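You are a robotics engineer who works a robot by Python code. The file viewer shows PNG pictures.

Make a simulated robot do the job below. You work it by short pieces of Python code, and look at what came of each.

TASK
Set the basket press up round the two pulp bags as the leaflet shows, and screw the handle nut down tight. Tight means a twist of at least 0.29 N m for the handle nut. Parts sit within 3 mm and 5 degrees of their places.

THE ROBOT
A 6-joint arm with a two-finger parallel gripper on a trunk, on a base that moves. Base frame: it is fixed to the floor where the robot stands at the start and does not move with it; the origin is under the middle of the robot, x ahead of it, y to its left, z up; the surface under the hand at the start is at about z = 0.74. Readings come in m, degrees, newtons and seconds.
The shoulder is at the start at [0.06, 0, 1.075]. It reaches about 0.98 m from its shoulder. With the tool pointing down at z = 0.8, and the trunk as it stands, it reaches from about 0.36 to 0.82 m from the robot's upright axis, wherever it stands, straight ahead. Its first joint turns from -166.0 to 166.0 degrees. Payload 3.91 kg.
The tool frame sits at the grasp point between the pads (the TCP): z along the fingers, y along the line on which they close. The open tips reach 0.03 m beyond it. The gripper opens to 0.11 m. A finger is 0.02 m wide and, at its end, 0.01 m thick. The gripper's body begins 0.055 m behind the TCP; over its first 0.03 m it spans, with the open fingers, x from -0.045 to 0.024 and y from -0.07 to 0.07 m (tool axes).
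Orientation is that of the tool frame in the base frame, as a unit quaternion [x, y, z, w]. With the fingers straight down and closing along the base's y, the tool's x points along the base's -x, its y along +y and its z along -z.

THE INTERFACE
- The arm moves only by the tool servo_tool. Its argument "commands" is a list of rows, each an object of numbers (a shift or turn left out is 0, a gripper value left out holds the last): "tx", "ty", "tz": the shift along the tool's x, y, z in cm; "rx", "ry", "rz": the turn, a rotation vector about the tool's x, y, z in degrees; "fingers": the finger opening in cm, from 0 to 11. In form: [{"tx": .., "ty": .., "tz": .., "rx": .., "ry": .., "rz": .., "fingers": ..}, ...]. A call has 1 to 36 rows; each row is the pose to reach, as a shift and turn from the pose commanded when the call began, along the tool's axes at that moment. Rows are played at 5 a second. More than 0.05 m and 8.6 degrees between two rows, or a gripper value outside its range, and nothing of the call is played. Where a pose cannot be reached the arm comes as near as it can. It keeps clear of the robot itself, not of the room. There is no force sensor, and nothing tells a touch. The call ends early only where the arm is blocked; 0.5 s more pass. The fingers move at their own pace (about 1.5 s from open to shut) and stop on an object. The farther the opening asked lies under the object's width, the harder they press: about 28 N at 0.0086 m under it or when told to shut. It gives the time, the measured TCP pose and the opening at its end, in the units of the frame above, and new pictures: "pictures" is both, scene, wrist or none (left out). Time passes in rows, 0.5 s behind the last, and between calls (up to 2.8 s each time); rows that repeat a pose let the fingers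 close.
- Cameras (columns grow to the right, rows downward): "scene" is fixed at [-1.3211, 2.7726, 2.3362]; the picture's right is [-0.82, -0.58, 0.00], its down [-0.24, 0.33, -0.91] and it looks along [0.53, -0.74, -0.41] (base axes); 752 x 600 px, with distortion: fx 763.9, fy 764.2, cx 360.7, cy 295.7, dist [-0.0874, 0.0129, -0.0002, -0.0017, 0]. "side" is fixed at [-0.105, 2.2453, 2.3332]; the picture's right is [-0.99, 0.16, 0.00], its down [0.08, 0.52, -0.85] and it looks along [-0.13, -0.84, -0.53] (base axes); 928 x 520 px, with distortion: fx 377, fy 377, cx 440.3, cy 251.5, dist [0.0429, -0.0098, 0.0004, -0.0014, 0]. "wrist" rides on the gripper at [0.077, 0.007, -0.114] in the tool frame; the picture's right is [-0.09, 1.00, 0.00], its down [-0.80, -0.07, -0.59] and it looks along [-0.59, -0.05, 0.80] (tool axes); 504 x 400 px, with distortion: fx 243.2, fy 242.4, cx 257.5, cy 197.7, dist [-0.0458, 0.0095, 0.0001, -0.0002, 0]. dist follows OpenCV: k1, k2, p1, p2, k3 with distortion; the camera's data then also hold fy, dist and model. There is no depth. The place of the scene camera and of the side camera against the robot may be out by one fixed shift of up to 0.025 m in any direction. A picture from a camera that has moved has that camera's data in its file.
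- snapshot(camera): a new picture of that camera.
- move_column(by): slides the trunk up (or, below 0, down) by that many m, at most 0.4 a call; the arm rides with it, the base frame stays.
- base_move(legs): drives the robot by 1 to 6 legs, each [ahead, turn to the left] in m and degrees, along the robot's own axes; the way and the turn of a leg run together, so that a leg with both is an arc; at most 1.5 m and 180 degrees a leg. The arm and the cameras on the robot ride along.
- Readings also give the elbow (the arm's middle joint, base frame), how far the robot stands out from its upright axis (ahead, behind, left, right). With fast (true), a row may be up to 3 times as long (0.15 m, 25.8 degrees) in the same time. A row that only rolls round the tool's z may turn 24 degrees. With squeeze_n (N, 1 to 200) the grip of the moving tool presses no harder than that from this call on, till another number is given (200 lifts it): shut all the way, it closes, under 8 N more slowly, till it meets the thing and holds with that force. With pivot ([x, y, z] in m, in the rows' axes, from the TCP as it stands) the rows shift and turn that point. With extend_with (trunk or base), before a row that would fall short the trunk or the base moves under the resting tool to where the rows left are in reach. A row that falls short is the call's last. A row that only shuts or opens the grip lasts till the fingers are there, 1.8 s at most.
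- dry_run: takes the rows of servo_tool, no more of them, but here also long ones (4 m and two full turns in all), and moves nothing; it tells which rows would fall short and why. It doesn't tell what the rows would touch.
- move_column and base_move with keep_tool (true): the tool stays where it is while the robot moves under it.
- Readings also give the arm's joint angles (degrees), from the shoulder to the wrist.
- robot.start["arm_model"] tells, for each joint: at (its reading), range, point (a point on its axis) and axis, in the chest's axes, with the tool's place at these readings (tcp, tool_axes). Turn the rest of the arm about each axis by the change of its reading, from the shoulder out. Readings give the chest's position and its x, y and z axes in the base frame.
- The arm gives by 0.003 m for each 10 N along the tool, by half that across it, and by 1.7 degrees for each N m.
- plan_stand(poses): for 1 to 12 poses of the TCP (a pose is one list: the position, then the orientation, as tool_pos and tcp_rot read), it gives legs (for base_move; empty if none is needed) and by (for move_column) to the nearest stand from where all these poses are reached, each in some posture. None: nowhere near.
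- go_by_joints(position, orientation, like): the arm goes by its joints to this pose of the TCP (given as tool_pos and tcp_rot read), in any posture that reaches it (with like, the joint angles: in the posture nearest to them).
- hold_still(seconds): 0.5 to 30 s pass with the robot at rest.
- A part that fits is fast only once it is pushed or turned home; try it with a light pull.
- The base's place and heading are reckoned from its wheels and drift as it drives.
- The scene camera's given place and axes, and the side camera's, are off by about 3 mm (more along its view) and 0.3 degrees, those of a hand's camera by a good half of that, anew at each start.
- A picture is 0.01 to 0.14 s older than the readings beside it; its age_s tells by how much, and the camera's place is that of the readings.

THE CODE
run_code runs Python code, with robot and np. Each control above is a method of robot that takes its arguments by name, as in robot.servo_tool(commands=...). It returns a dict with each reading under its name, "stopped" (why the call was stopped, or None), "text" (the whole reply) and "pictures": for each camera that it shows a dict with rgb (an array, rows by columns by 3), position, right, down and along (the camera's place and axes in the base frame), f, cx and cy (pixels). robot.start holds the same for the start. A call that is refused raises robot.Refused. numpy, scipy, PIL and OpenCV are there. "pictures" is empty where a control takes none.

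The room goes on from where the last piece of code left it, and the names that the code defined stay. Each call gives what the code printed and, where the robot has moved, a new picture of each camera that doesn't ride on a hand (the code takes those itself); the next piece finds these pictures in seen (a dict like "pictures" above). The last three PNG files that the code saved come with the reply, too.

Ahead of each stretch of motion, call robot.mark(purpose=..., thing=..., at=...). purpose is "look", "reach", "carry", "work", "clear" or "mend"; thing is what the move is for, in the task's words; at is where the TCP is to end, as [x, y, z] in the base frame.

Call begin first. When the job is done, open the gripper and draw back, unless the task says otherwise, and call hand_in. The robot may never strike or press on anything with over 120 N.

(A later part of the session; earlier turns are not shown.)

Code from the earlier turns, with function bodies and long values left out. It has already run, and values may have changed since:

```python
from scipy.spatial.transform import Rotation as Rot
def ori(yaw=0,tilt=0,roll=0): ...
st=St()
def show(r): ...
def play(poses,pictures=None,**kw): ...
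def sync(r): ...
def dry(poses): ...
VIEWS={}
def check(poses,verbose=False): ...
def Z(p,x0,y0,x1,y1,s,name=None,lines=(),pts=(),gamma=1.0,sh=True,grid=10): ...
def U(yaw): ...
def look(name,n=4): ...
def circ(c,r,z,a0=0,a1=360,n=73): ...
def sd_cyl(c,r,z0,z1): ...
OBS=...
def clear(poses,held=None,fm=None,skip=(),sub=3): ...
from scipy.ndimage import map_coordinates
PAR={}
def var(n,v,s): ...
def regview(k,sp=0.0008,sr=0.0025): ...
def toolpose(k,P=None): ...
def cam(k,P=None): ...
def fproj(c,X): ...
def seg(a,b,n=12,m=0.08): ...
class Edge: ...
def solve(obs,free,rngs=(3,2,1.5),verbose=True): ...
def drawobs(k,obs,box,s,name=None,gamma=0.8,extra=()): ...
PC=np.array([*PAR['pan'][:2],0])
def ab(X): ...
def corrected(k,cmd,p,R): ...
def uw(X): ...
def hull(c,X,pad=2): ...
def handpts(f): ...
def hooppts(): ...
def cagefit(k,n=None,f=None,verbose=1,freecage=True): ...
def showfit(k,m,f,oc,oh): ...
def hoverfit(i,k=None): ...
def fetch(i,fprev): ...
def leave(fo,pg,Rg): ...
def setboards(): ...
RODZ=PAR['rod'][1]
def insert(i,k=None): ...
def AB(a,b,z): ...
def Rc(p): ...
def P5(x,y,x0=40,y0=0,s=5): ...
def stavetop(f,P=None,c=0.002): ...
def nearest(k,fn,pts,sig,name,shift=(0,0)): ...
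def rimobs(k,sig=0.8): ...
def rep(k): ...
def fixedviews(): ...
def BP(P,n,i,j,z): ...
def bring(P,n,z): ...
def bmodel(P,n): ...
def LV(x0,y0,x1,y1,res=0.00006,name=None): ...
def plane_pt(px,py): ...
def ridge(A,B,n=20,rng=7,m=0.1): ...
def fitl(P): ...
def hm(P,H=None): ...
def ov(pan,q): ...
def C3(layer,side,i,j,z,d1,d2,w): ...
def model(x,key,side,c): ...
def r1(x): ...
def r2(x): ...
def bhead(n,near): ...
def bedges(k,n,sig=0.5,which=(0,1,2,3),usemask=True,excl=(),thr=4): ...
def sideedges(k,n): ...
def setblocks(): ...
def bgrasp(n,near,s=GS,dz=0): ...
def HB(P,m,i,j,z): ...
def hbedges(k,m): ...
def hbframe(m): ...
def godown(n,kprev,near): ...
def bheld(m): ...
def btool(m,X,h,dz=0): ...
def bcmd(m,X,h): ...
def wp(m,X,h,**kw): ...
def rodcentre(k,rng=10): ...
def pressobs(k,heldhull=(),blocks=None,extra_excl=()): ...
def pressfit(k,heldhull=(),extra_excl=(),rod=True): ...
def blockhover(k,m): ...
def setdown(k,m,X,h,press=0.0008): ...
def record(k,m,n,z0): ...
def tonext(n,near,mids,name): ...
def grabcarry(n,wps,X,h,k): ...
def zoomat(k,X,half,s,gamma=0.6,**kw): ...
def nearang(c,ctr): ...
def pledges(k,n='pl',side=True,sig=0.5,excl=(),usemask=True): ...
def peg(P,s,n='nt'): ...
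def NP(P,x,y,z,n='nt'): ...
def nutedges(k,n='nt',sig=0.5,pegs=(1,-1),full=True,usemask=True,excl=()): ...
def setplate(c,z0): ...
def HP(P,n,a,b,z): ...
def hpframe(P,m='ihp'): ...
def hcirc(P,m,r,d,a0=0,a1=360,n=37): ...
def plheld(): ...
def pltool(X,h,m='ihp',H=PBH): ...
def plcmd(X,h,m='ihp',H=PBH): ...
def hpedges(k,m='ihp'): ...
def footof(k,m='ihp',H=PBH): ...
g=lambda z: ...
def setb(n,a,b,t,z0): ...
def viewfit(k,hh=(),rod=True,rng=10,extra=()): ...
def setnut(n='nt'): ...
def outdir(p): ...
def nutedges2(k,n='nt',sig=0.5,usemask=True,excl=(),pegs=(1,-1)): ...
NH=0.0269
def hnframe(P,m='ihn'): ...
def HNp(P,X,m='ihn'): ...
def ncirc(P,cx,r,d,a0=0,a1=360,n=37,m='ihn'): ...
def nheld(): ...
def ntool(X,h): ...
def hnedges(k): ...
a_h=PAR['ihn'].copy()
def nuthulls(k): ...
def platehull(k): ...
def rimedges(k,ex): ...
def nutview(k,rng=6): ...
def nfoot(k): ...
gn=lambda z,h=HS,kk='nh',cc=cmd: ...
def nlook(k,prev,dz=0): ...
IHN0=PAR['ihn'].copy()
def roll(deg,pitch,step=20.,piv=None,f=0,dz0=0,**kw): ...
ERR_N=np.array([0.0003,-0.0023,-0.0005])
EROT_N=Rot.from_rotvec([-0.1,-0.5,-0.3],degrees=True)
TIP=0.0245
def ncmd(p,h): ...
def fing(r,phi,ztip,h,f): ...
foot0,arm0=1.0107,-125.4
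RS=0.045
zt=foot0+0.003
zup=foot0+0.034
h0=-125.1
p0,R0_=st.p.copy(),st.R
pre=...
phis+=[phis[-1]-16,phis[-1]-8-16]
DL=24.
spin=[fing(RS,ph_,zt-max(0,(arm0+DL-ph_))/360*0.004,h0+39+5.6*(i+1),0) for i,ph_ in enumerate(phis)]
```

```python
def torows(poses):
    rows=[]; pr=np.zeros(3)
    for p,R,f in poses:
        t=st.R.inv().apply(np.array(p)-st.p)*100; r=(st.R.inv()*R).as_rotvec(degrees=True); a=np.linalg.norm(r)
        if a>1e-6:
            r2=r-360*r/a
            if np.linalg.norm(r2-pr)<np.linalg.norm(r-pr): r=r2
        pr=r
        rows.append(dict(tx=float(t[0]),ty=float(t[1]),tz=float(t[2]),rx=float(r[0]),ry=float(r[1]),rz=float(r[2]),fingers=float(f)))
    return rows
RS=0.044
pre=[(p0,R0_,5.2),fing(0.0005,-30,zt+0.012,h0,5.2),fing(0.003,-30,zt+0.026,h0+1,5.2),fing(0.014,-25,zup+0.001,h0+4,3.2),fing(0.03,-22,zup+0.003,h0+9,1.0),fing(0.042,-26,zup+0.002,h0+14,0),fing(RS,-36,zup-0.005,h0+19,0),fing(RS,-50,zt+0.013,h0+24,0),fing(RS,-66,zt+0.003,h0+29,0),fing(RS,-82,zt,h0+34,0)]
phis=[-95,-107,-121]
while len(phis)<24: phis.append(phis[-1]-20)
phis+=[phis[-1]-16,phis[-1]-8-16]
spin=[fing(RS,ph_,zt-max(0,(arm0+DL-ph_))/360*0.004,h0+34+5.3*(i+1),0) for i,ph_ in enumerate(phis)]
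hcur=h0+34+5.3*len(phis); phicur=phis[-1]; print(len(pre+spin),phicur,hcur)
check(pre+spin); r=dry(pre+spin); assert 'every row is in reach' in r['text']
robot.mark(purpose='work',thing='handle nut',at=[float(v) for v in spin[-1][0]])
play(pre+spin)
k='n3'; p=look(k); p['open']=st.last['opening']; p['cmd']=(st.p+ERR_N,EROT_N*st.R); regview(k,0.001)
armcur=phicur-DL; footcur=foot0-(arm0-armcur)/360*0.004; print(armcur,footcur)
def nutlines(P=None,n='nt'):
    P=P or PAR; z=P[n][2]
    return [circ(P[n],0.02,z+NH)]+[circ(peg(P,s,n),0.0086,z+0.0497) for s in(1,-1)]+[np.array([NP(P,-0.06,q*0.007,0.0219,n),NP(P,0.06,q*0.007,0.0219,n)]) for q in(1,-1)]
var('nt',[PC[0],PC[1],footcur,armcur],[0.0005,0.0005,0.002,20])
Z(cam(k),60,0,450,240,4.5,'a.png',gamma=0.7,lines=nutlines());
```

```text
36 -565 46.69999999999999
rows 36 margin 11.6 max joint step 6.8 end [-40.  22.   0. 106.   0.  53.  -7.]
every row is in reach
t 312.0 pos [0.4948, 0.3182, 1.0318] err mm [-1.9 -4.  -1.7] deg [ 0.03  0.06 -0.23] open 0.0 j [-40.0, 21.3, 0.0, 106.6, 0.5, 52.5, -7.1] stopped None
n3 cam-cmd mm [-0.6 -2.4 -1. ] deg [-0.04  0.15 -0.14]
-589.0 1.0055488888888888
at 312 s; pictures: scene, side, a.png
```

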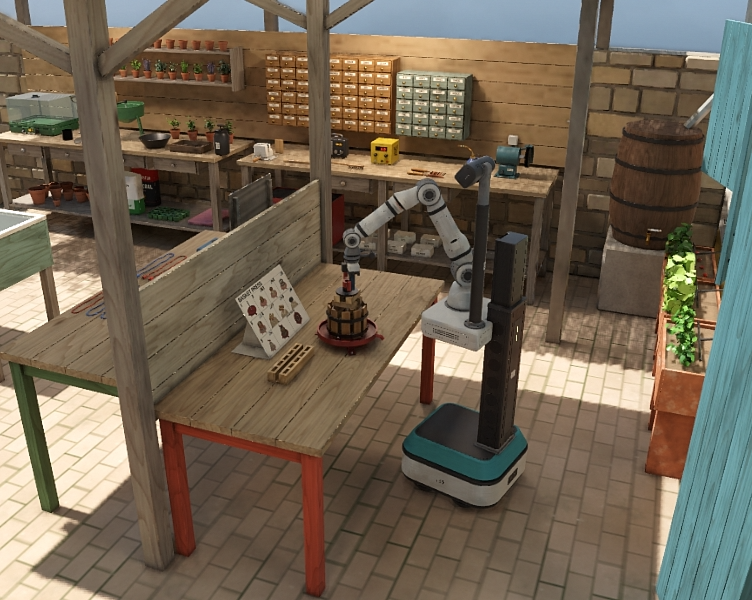

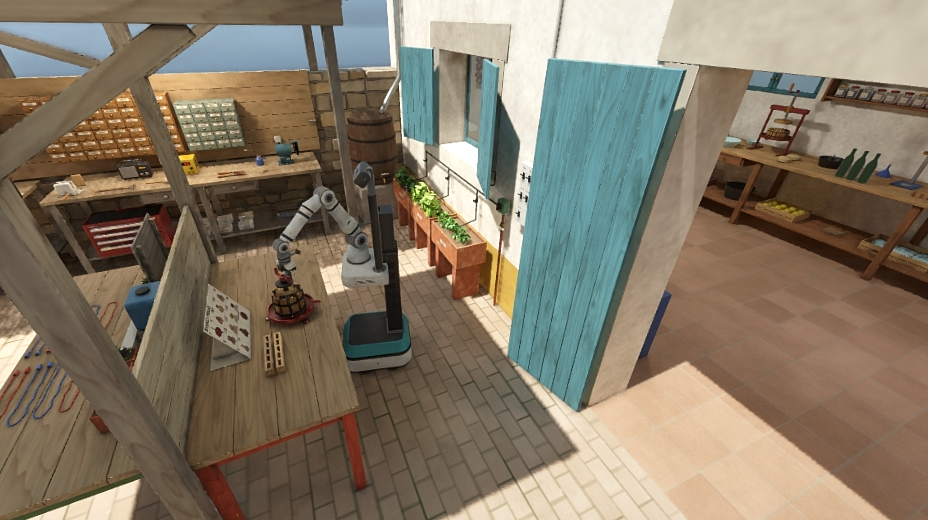

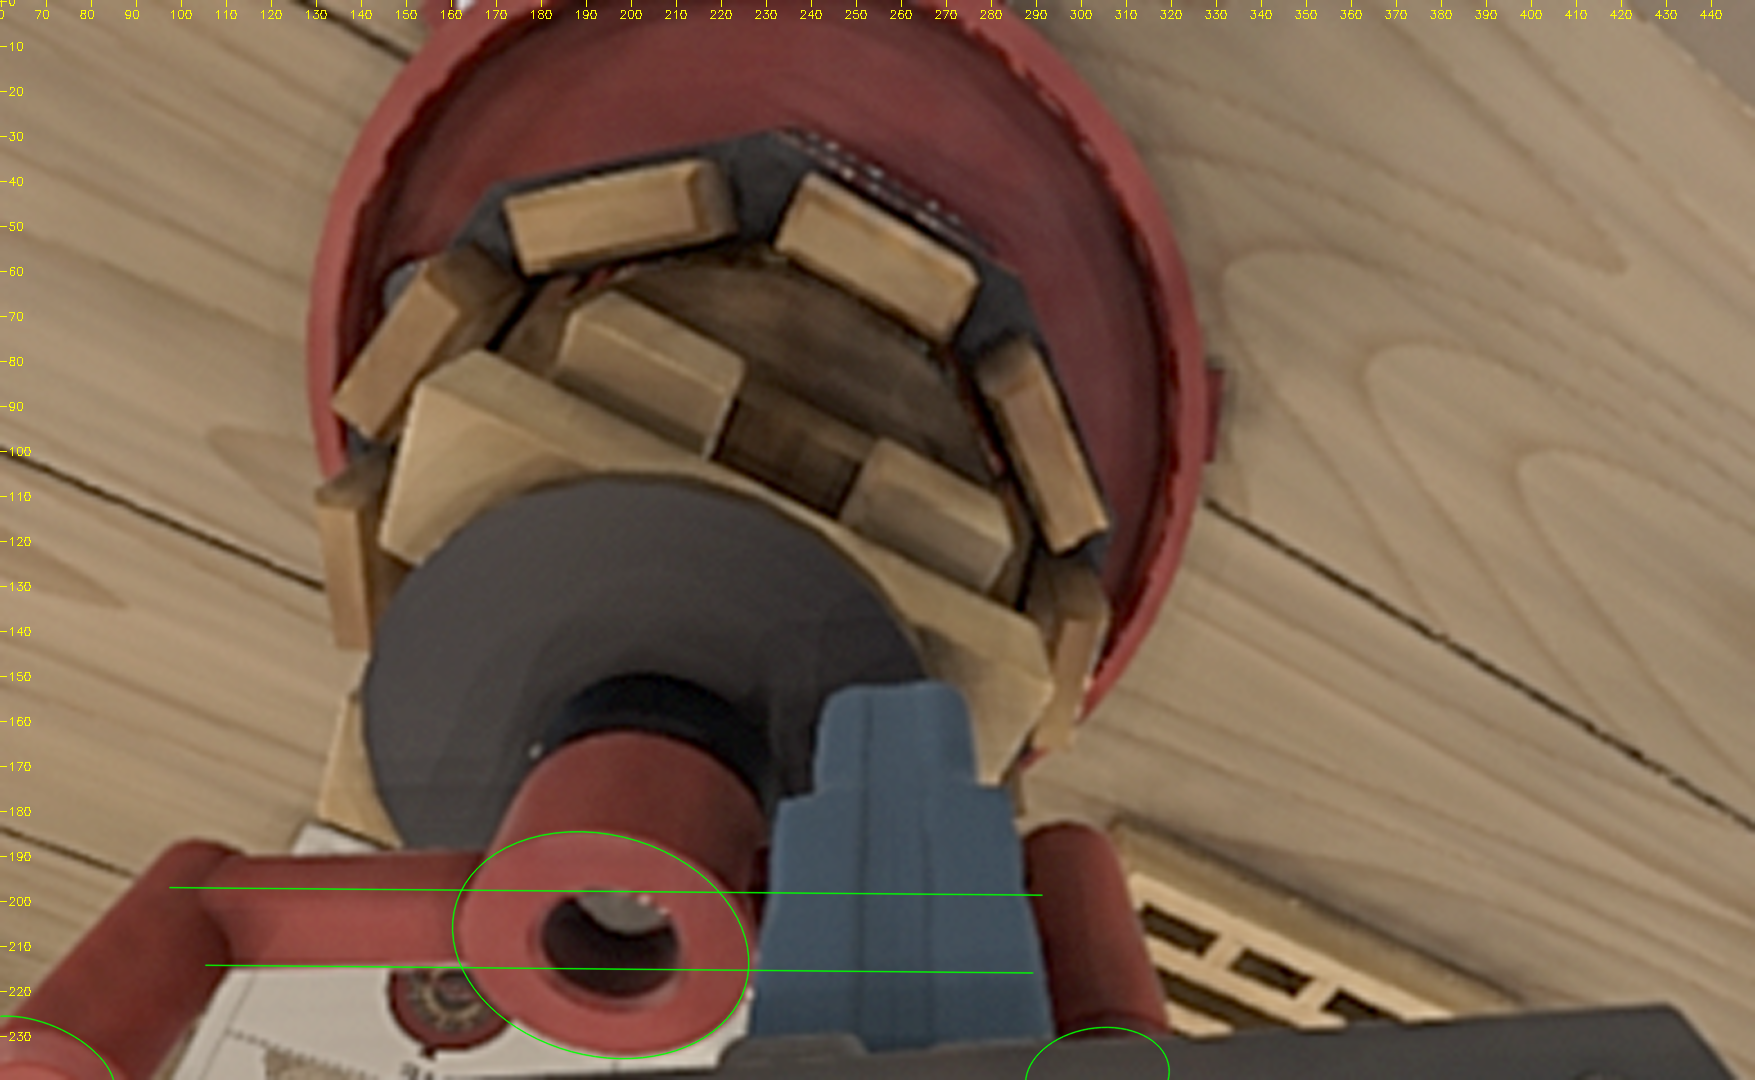

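```python
def nutpolys(k,n='nt'):
    c=cam(k); z=PAR[n][2]
    return [hull(c,np.vstack([circ(PAR[n],0.02,z),circ(PAR[n],0.02,z+NH)]),2),hull(c,[NP(PAR,a,b,d,n) for a in(-.064,.064) for b in(-.007,.007) for d in(.01,.022)],2)]+[hull(c,np.vstack([circ(peg(PAR,s,n),0.0088,z+d) for d in(.01,.0525)]),2) for s in(1,-1)]
def freefit(k,rng=4,show_=True):
    ex=nutpolys(k); e=rimedges(k,ex); solve(e,['v_'+k],rngs=(rng,2),verbose=0)
    o=viewfit(k,ex+platehull(k),rod=False,extra=e); a=nearang(cam(k),PC)
    eb=[Edge(k,lambda P,c:circ(P['pl'],0.02,P['pl'][2]+0.008,a-45,a+45,14),name='bossfoot',thr=2,excl=ex[1:]),
        Edge(k,lambda P,c:circ(P['nt'],0.02,P['nt'][2],a-50,a+50,14),name='hubfoot',excl=ex[1:])]
    en=[Edge(k,lambda P,c:circ(P['nt'],0.02,P['nt'][2]+NH-0.0004,0,350,36),name='hubtop')]
    sd=np.sign((cam(k)['position']-PAR['nt'][:3])@U(PAR['nt'][3]+90))
    for s in(1,-1):
        en.append(Edge(k,lambda P,c,s=s:seg(NP(P,s*0.028,-sd*0.0069,0.0215),NP(P,s*0.05,-sd*0.0069,0.0215),8,0),name='armfar'))
        if abs((cam(k)['position']-PAR['nt'][:3])@U(PAR['nt'][3]+90))>0.012: en.append(Edge(k,lambda P,c,s=s:seg(NP(P,s*0.028,sd*0.0069,0.0103),NP(P,s*0.05,sd*0.0069,0.0103),8,0),name='armlow'))
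        else: en.append(Edge(k,lambda P,c,s=s:seg(NP(P,s*0.028,sd*0.0069,0.0215),NP(P,s*0.05,sd*0.0069,0.0215),8,0),name='armnear'))
    var('pl',PAR['pl'],[0.0005,0.0005,0.001])
    solve(en+eb[1:],['nt'],rngs=(5,3,1.5),verbose=0)
    solve(o+en+eb,['v_'+k,'nt','pl'],rngs=(2,1.5),verbose=0); solve(en+eb+e,['nt','pl'],rngs=(1.5,),verbose=2)
    print('nut',ab(PAR['nt'][:3]),'arms %.1f'%PAR['nt'][3],'plate',ab(PAR['pl']),'gap mm %.2f'%((PAR['nt'][2]-PAR['pl'][2]-0.0219)*1000))
    if show_: drawobs(k,o+en+eb,(80,0,400,240),5,'a.png',gamma=0.6)
    return o+en+eb
o=freefit('n3')
```

```text
tool [  27.3   35.2 1032.2] true-cmd [-0.7 -3.4 -1.4] [-0.15 -0.06 -0.14]
nt [   0.537     0.3016    1.005  -586.3173] +- [0.0003 0.0001 0.0005 0.2569]
pl [0.5376 0.3007 0.9767] +- [0.0002 0.0001 0.0005]
   n3 hubtop 18 mean -0.11 rms 0.36
   n3 armfar 4 mean -0.60 rms 0.80
   n3 armlow 7 mean 0.25 rms 0.41
   n3 bossfoot 13 mean -0.01 rms 0.34
   n3 hubfoot 11 mean 0.06 rms 0.10
   n3 plrim 13 mean -0.07 rms 0.39
   n3 plfoot 14 mean -0.04 rms 0.35
nut [   0.3   -0.1 1005. ] arms -586.3 plate [ -0.8  -0.5 976.7] gap mm 6.37
at 312 s; pictures: a.png
```

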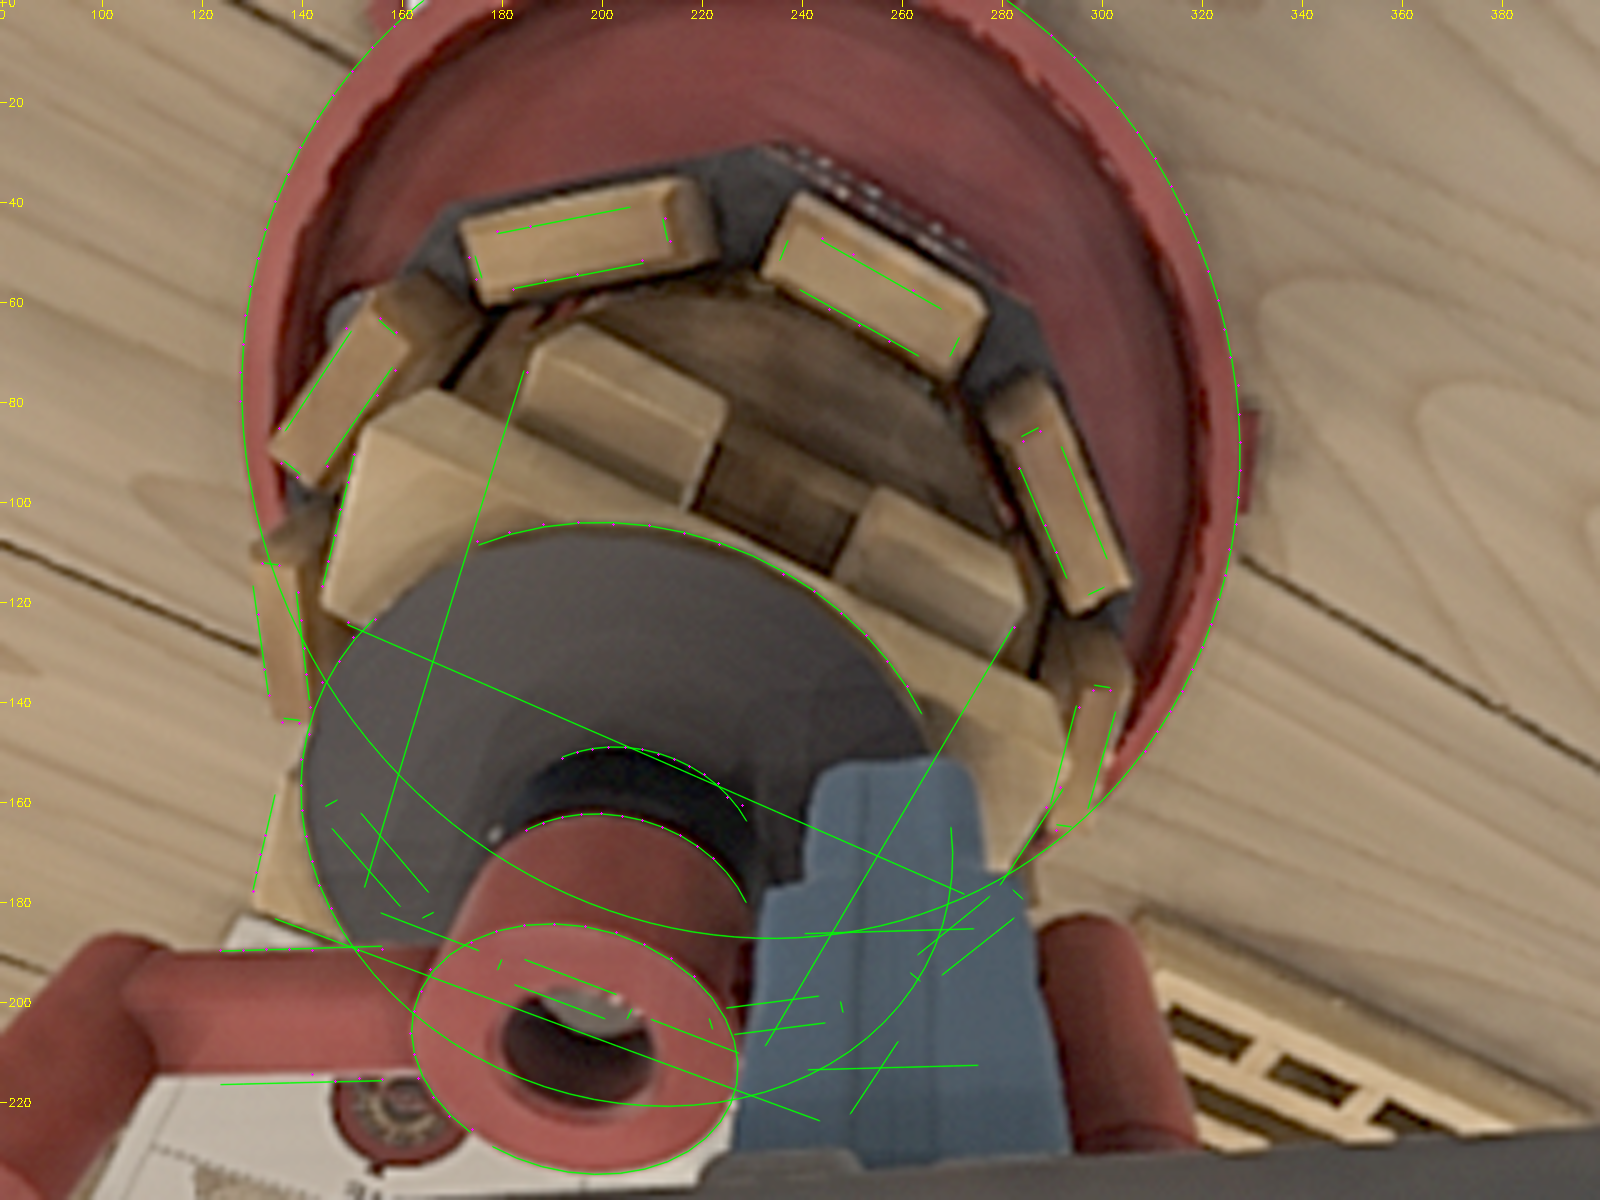

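```python
arm1,foot1=-586.3,1.0054; zt1=st.p[2]+ERR_N[2]-TIP
phis=[phicur-10]
while len(phis)<23: phis.append(phis[-1]-20.2)
phis+=[phis[-1]-17,phis[-1]-17-8]
spin=[fing(RS,ph_,zt1-(phicur-ph_)/360*0.004,hcur+5.3*(i+1),0) for i,ph_ in enumerate(phis)]
pe=phis[-1]; he=hcur+5.3*len(phis); arm2=pe-22.5; foot2=foot1-(arm1-arm2)/360*0.004; zt2=foot2+0.003; zu=foot2+0.035; HG=197.
print(pe,he,arm2,arm2%180,foot2)
post=[fing(RS,pe+4,zt2+0.008,he+3,0),fing(RS-0.002,pe+9,zt2+0.022,he+7,0),fing(0.034,pe+13,zu,he+11,0),fing(0.02,pe+16,zu+0.003,he+15,2.5),fing(0.007,pe+16,zu+0.003,HG-0.5,5.2),fing(0.0,pe,zu+0.001,HG,5.2)]
var('nt',[PC[0],PC[1],foot2,arm2],[0.0005,0.0005,0.001,20]); setnut()
check(spin+post); r=dry(spin+post); assert 'every row is in reach' in r['text']
sv=(st.p,st.R); st.p,st.R=spin[-1][0]+ERR_N,EROT_N*spin[-1][1]; res=clear([(p+ERR_N,EROT_N*R,f) for p,R,f in post]); st.p,st.R=sv
assert min(v[0] for kk,v in res.items() if kk[1]!='arms')>0.003
robot.mark(purpose='work',thing='handle nut',at=[float(v) for v in post[-1][0]])
play(spin+post)
k='n4'; p=look(k); p['open']=st.last['opening']; p['cmd']=(st.p+ERR_N,EROT_N*st.R); regview(k,0.001)
Z(cam(k),60,0,450,240,4.5,'b.png',gamma=0.7,lines=nutlines());
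```

```text
-1044.400000000001 179.2 -1066.900000000001 13.099999999999 1.00006
rows 31 margin 10.3 max joint step 6.9 end [ -36.   22.    0.  100.    0.   58. -162.]
every row is in reach
clear: fing/arms -0.1@0, fing/hub 6.0@2, fing/peg1 9.9@0, fing/boss 13.4@0, fing/rod 17.3@3, fing/plate 21.3@0, fing/B1 29.4@0, body/peg1 32.8@0
t 318.6 pos [0.5362, 0.3009, 1.06] err mm [-0.4 -2.7 -1.1] deg [-0.1  -0.5  -0.16] open 0.0523 j [-35.7, 21.6, 0.0, 101.2, 0.1, 57.1, -161.4] stopped None
n4 cam-cmd mm [ 0.2 -1.2 -1.9] deg [ 0.06 -0.57 -0.4 ]
at 319 s; pictures: scene, side, b.png
```

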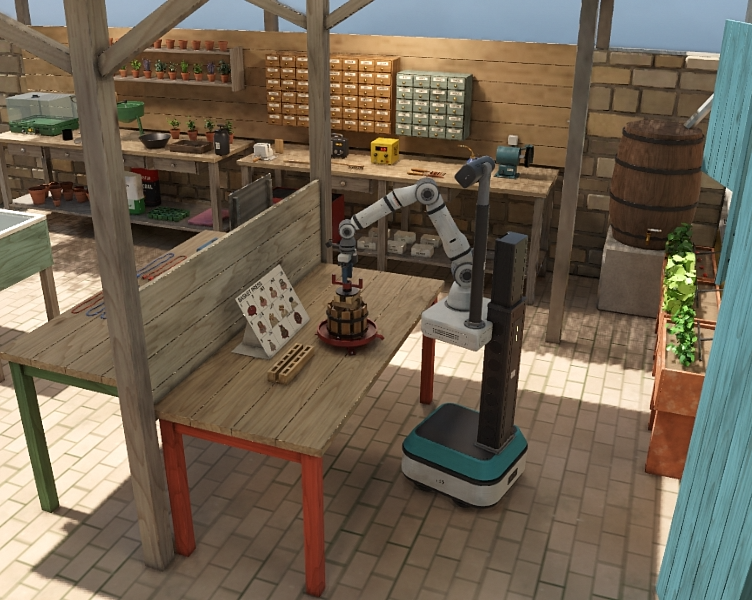

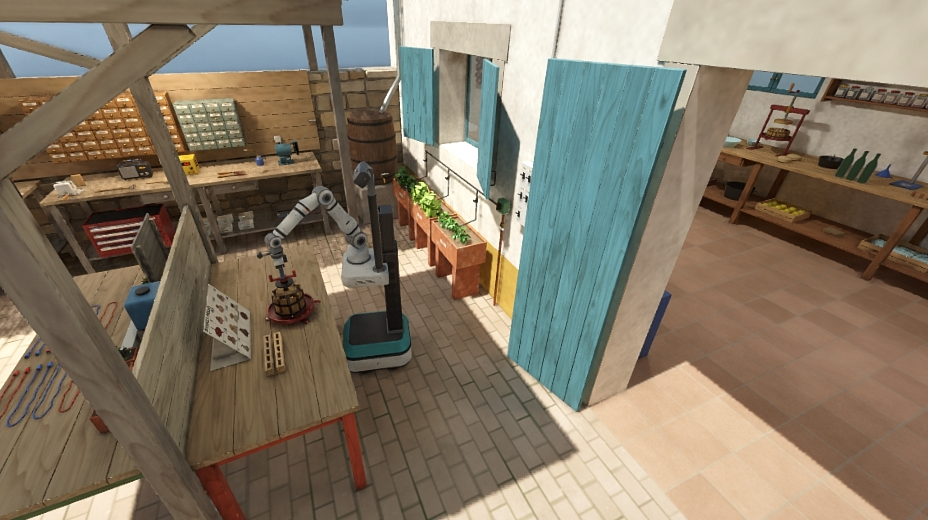

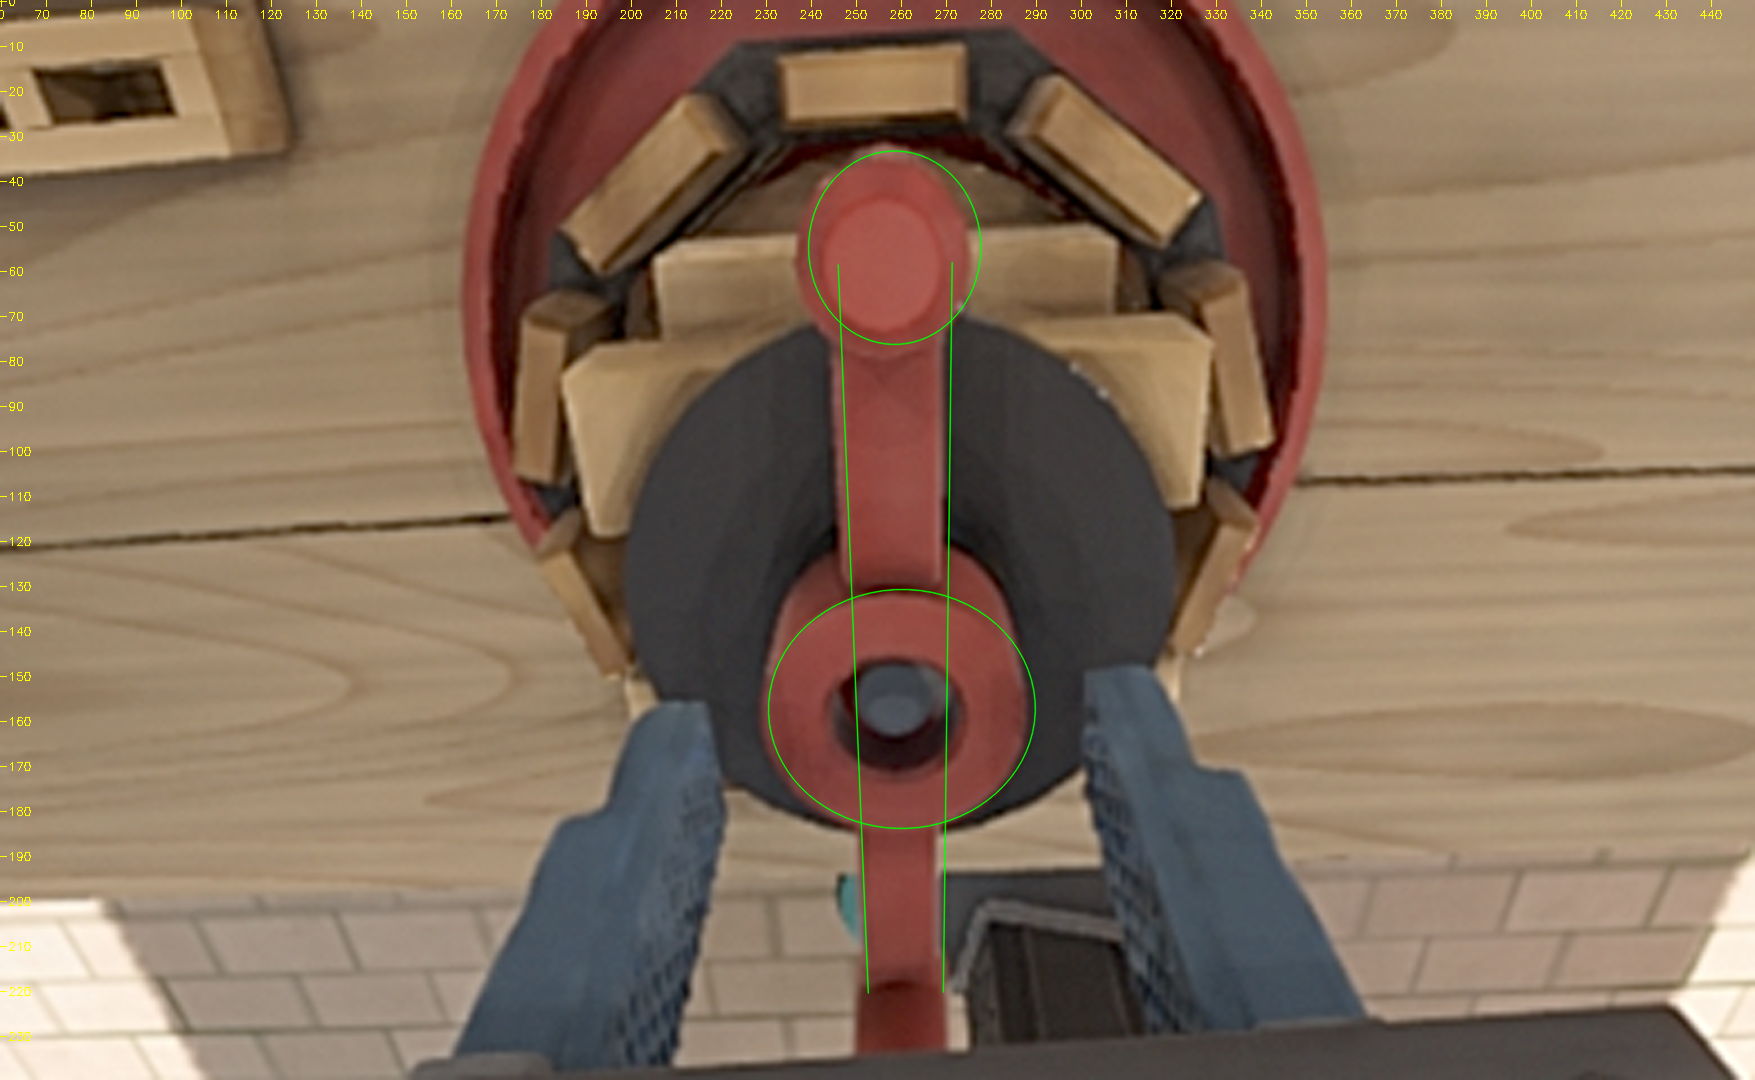

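```python
var('nt',[PC[0],PC[1],foot2,arm2],[0.0003,0.0003,0.001,20])
o=freefit('n4')
```

```text
tool [  -0.7   -0.6 1060.1] true-cmd [ 1.1 -2.8 -1. ] [-0.06 -0.53 -0.34]
nt [    0.5369     0.3013     1.0007 -1066.5072] +- [0.0002 0.0001 0.0004 0.1023]
pl [0.5372 0.3006 0.9763] +- [0.0001 0.0001 0.0003]
   n4 hubtop 28 mean -0.02 rms 0.29
   n4 armfar 8 mean 0.39 rms 0.41
   n4 armnear 8 mean -0.84 rms 0.86
   n4 armfar 8 mean 0.14 rms 0.18
   n4 armnear 8 mean -0.06 rms 0.66
   n4 bossfoot 5 mean 0.14 rms 0.30
   n4 hubfoot 6 mean 0.23 rms 0.24
   n4 plrim 24 mean -0.09 rms 0.41
   n4 plfoot 10 mean 0.75 rms 0.79
nut [   0.     0.  1000.7] arms -1066.5 plate [ -0.8  -0.  976.3] gap mm 2.52
at 319 s; pictures: a.png
```

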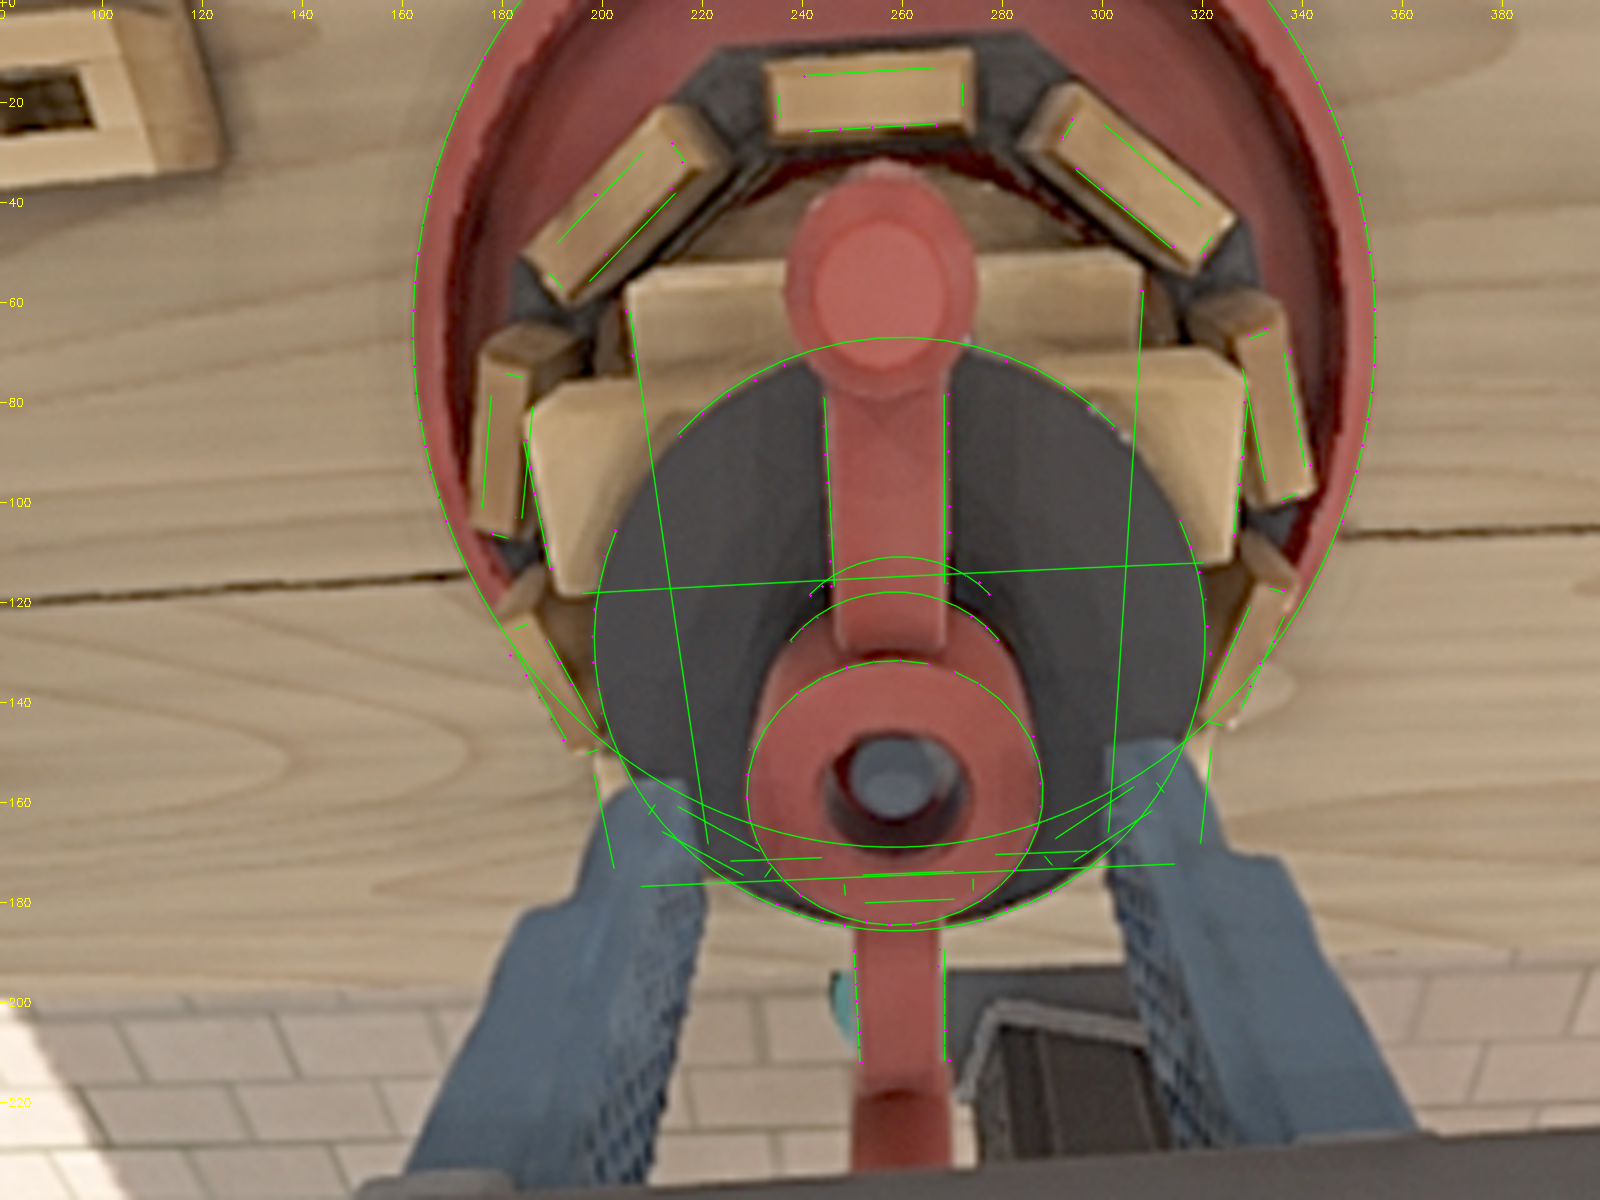

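```python
cmd=(st.p.copy(),st.R); ft=1.0003
gg=lambda z:(*corrected('n4',cmd,np.r_[PC[:2],z+TIP],ori(196.7)),5.2)
pl=[gg(ft+0.027),gg(ft+0.016),gg(ft+0.007),gg(ft+0.0035)]; check(pl)
robot.mark(purpose='work',thing='handle nut',at=[float(v) for v in pl[-1][0]])
play(pl+[(pl[-1][0],pl[-1][1],0)]); assert 0.037<st.last['opening']<0.042
VIEWS['n4']['cmd0']=cmd; PAR['ihn']=np.array([0.0002,0.0001,0.001,IHN0[3],0,3.2])
X=nlook('n5','n4')
```

```text
rows 4 margin 10.6 max joint step 1.5 end [ -36.   24.    0.  102.    0.   54. -161.]
t 320.8 pos [0.5352, 0.3023, 1.0288] err mm [-0.9 -1.9 -0.7] deg [-0.07 -0.46  0.09] open 0.0394 j [-35.8, 24.0, 0.0, 103.0, 0.1, 53.0, -161.2] stopped None
n5 cam-cmd mm [ 1.  -0.5 -0.9] deg [ 0.03 -0.68 -0.07]
nut in hand, change since pick-up: mm [-2.1 -0.1  0.4] deg [ 0.3 -0.   3.7]
tool [   0.1   -1.2 1028.5] true-cmd [ 2.  -2.5 -0.9] [-0.1  -0.55 -0.07]
nut foot z 1000.8 xy [0.3 0.1] tilt [-0.21 -0.03] arms at -166.8
at 321 s; pictures: scene, side, a.png
```

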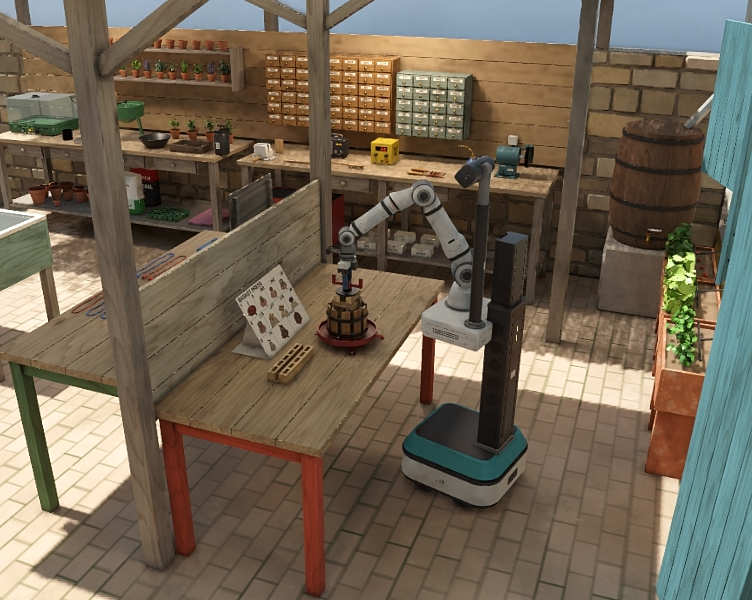

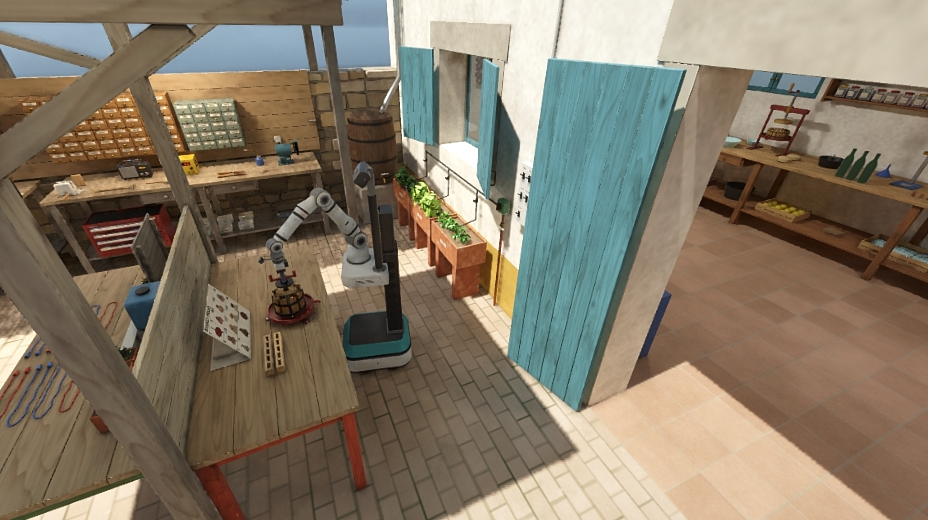

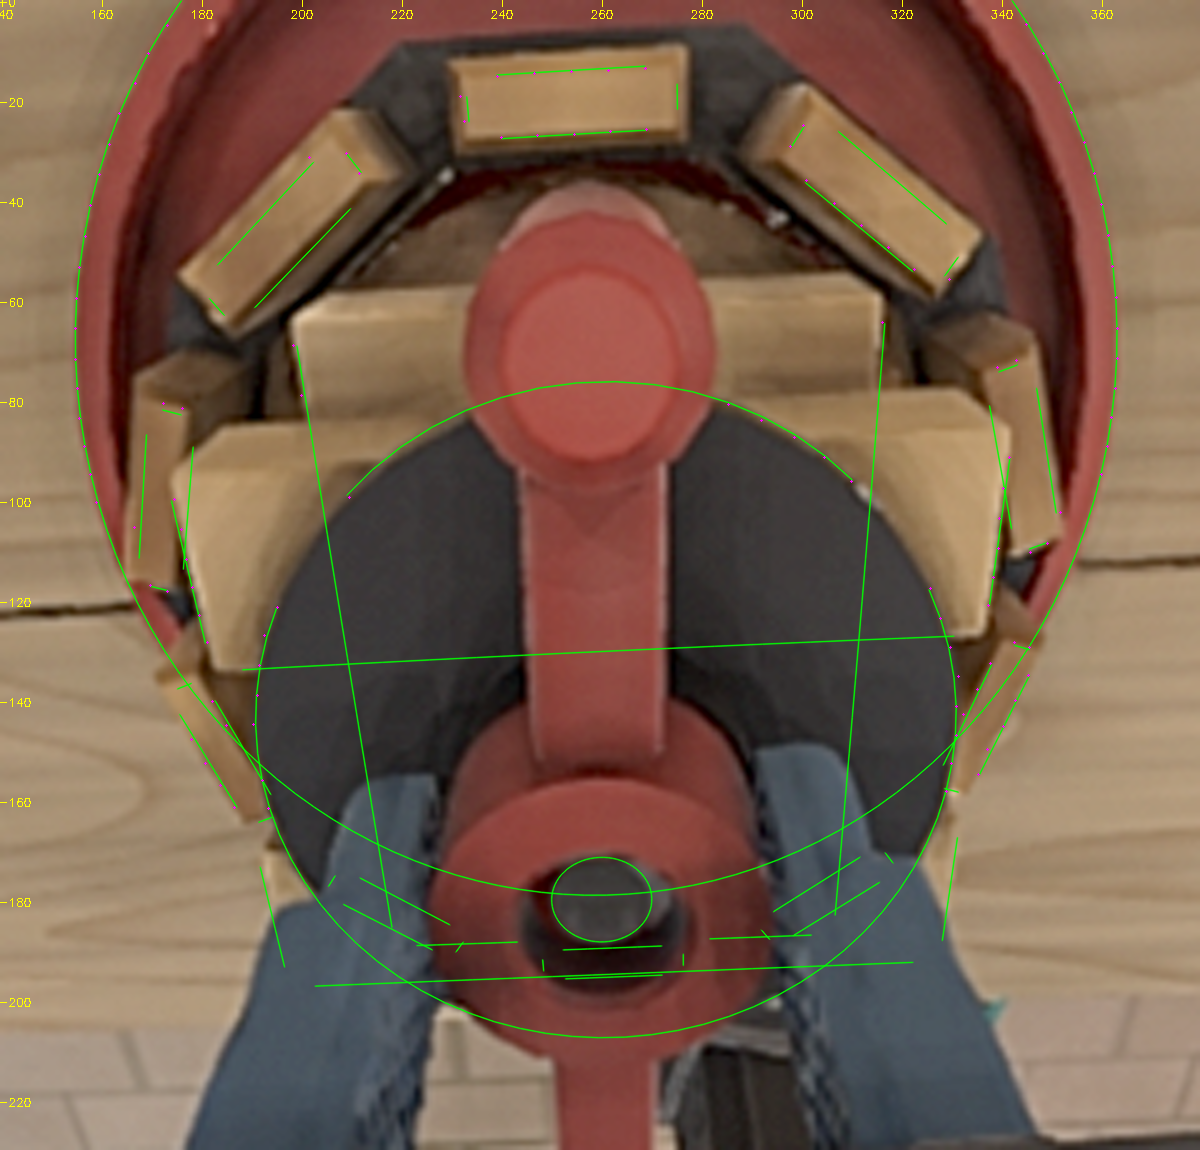

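```python
def slipangle(k):
    c=cam('T:'+k); im=VIEWS[k]['rgb'].astype(float); red=(im[...,0]-im[...,1])/(im.sum(2)+20); best=[]
    for a in np.arange(-60,20,1.):
        P=dict(PAR); v=PAR['ihn'].copy(); v[5]=a; P['ihn']=v
        A=fproj(c,HNp(P,[[x_,y_,0.005] for x_ in np.arange(0.026,0.06,0.004) for y_ in(-0.005,0,0.005)])); B=fproj(c,HNp(P,[[x_,y_,0.005] for x_ in np.arange(0.026,0.046,0.004) for y_ in(-0.0125,0.0125)]))
        s=lambda U_:map_coordinates(red,[U_[:,1],U_[:,0]],order=1).mean(); best.append((s(A)-s(B),a))
    return max(best)[1]
def nlook2(k,prev):
    e=toolpose(prev)[0]-VIEWS[prev]['cmd0'][0]
    p=look(k); p['open']=st.last['opening']; p['cmd0']=(st.p.copy(),st.R); p['cmd']=(st.p+e,st.R); regview(k,0.0015,0.005)
    a=slipangle(k); keep=PAR['ihn'].copy(); keep[5]=a; var('ihn',keep,[0.001,0.0005,0.001,0.6,0.4,10]); oh=hnedges(k); solve(oh,['ihn'],rngs=(4,2,1.5),verbose=0)
    d=PAR['ihn']-a_h; print('scan',a,'nut in hand, change since pick-up: mm',(d[:3]*1000).round(1),'deg',d[3:].round(1)); PAR['ihn']=IHN0+d*[1,1,1,0,0,1]
    o=nutview(k); X=nfoot(k); drawobs(k,o,(110,0,410,230),4,'a.png',gamma=0.7,extra=[circ(PC,0.006,RODZ)]); return X
roll(130,0.004,step=16); X=nlook2('n6','n5')
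```

```text
t 323.2 pos [0.5361, 0.3013, 1.0256] err mm [ 1.3 -1.7 -2.4] deg [-0.06 -0.57 -0.56] open 0.0395 j [-35.8, 23.8, 0.0, 103.5, 0.0, 52.6, -30.6] stopped None
n6 cam-cmd mm [ 1.3 -1.5 -0.9] deg [-0.15 -0.55 -0.77]
scan 4.0 nut in hand, change since pick-up: mm [-2.2 -0.2  0.5] deg [-0.1 -0.1  3.8]
tool [  -0.6    1.  1026.5] true-cmd [ 1.3 -2.5 -1.6] [-0.18 -0.57 -0.49]
nut foot z 998.6 xy [-0.3  0.1] tilt [0.1  0.34] arms at 62.7
at 323 s; pictures: scene, side, a.png
```

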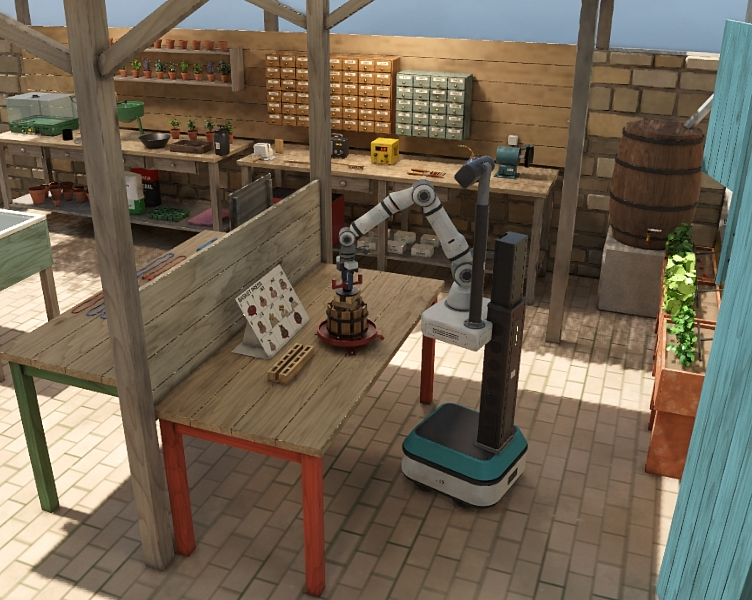

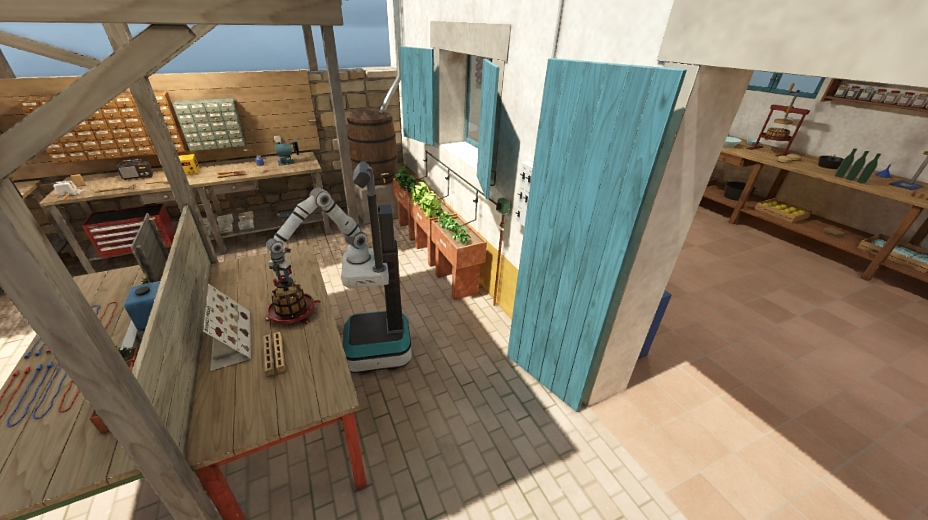

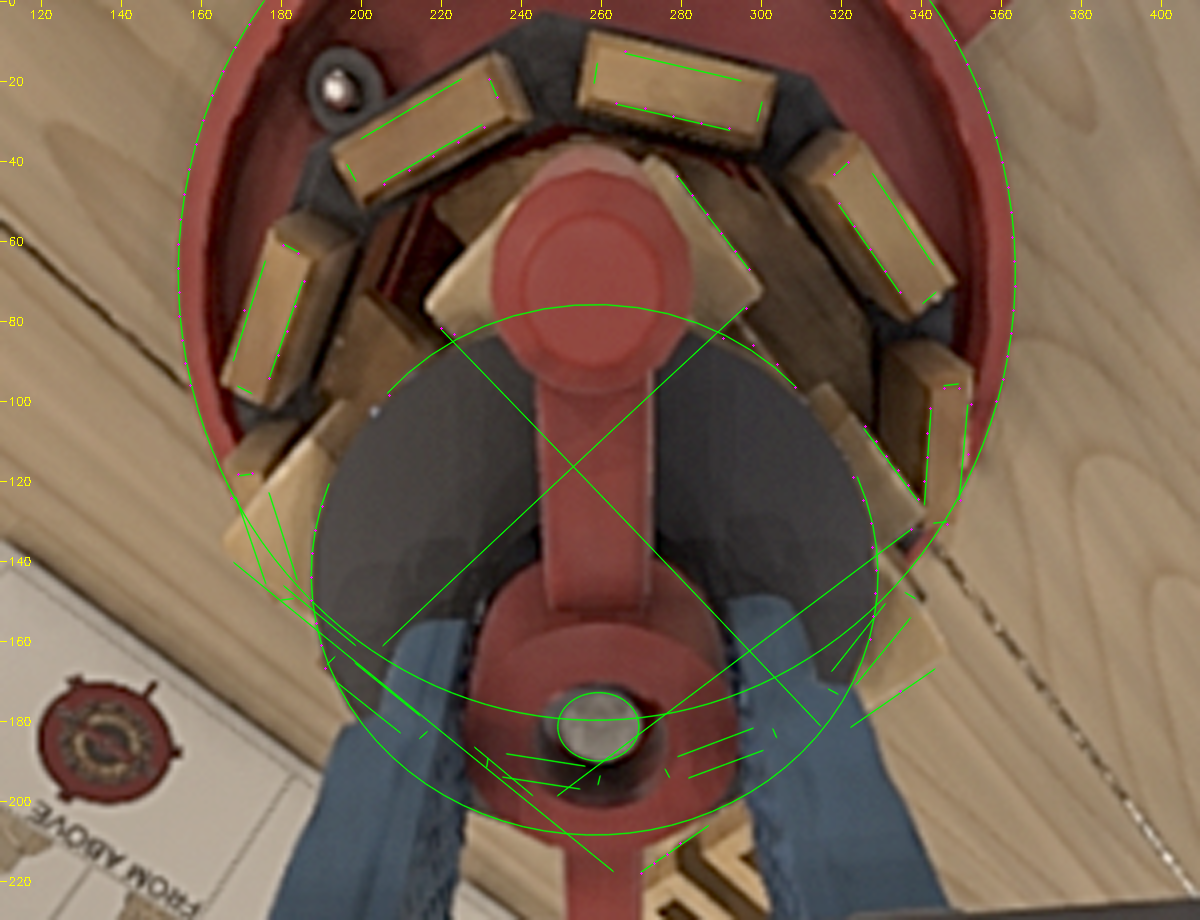

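```python
roll(42,0.004,step=14); X=nlook2('n7','n6')
```

```text
t 324.3 pos [0.5358, 0.3016, 1.0251] err mm [ 1.6 -2.  -2.5] deg [-0.06 -0.57 -0.34] open 0.0395 j [-35.9, 23.8, 0.0, 103.5, -0.1, 52.6, 11.4] stopped None
n7 cam-cmd mm [ 1.2 -1.3 -1.6] deg [ 0.03 -0.46 -0.5 ]
scan 5.0 nut in hand, change since pick-up: mm [-2.1 -0.2  0.2] deg [-0.  -0.1  3.7]
tool [   0.     1.6 1026.1] true-cmd [ 1.1 -2.6 -1.5] [-0.04 -0.56 -0.42]
nut foot z 998.5 xy [-0.7 -0. ] tilt [0.22 0.08] arms at 20.8
at 324 s; pictures: scene, side, a.png
```

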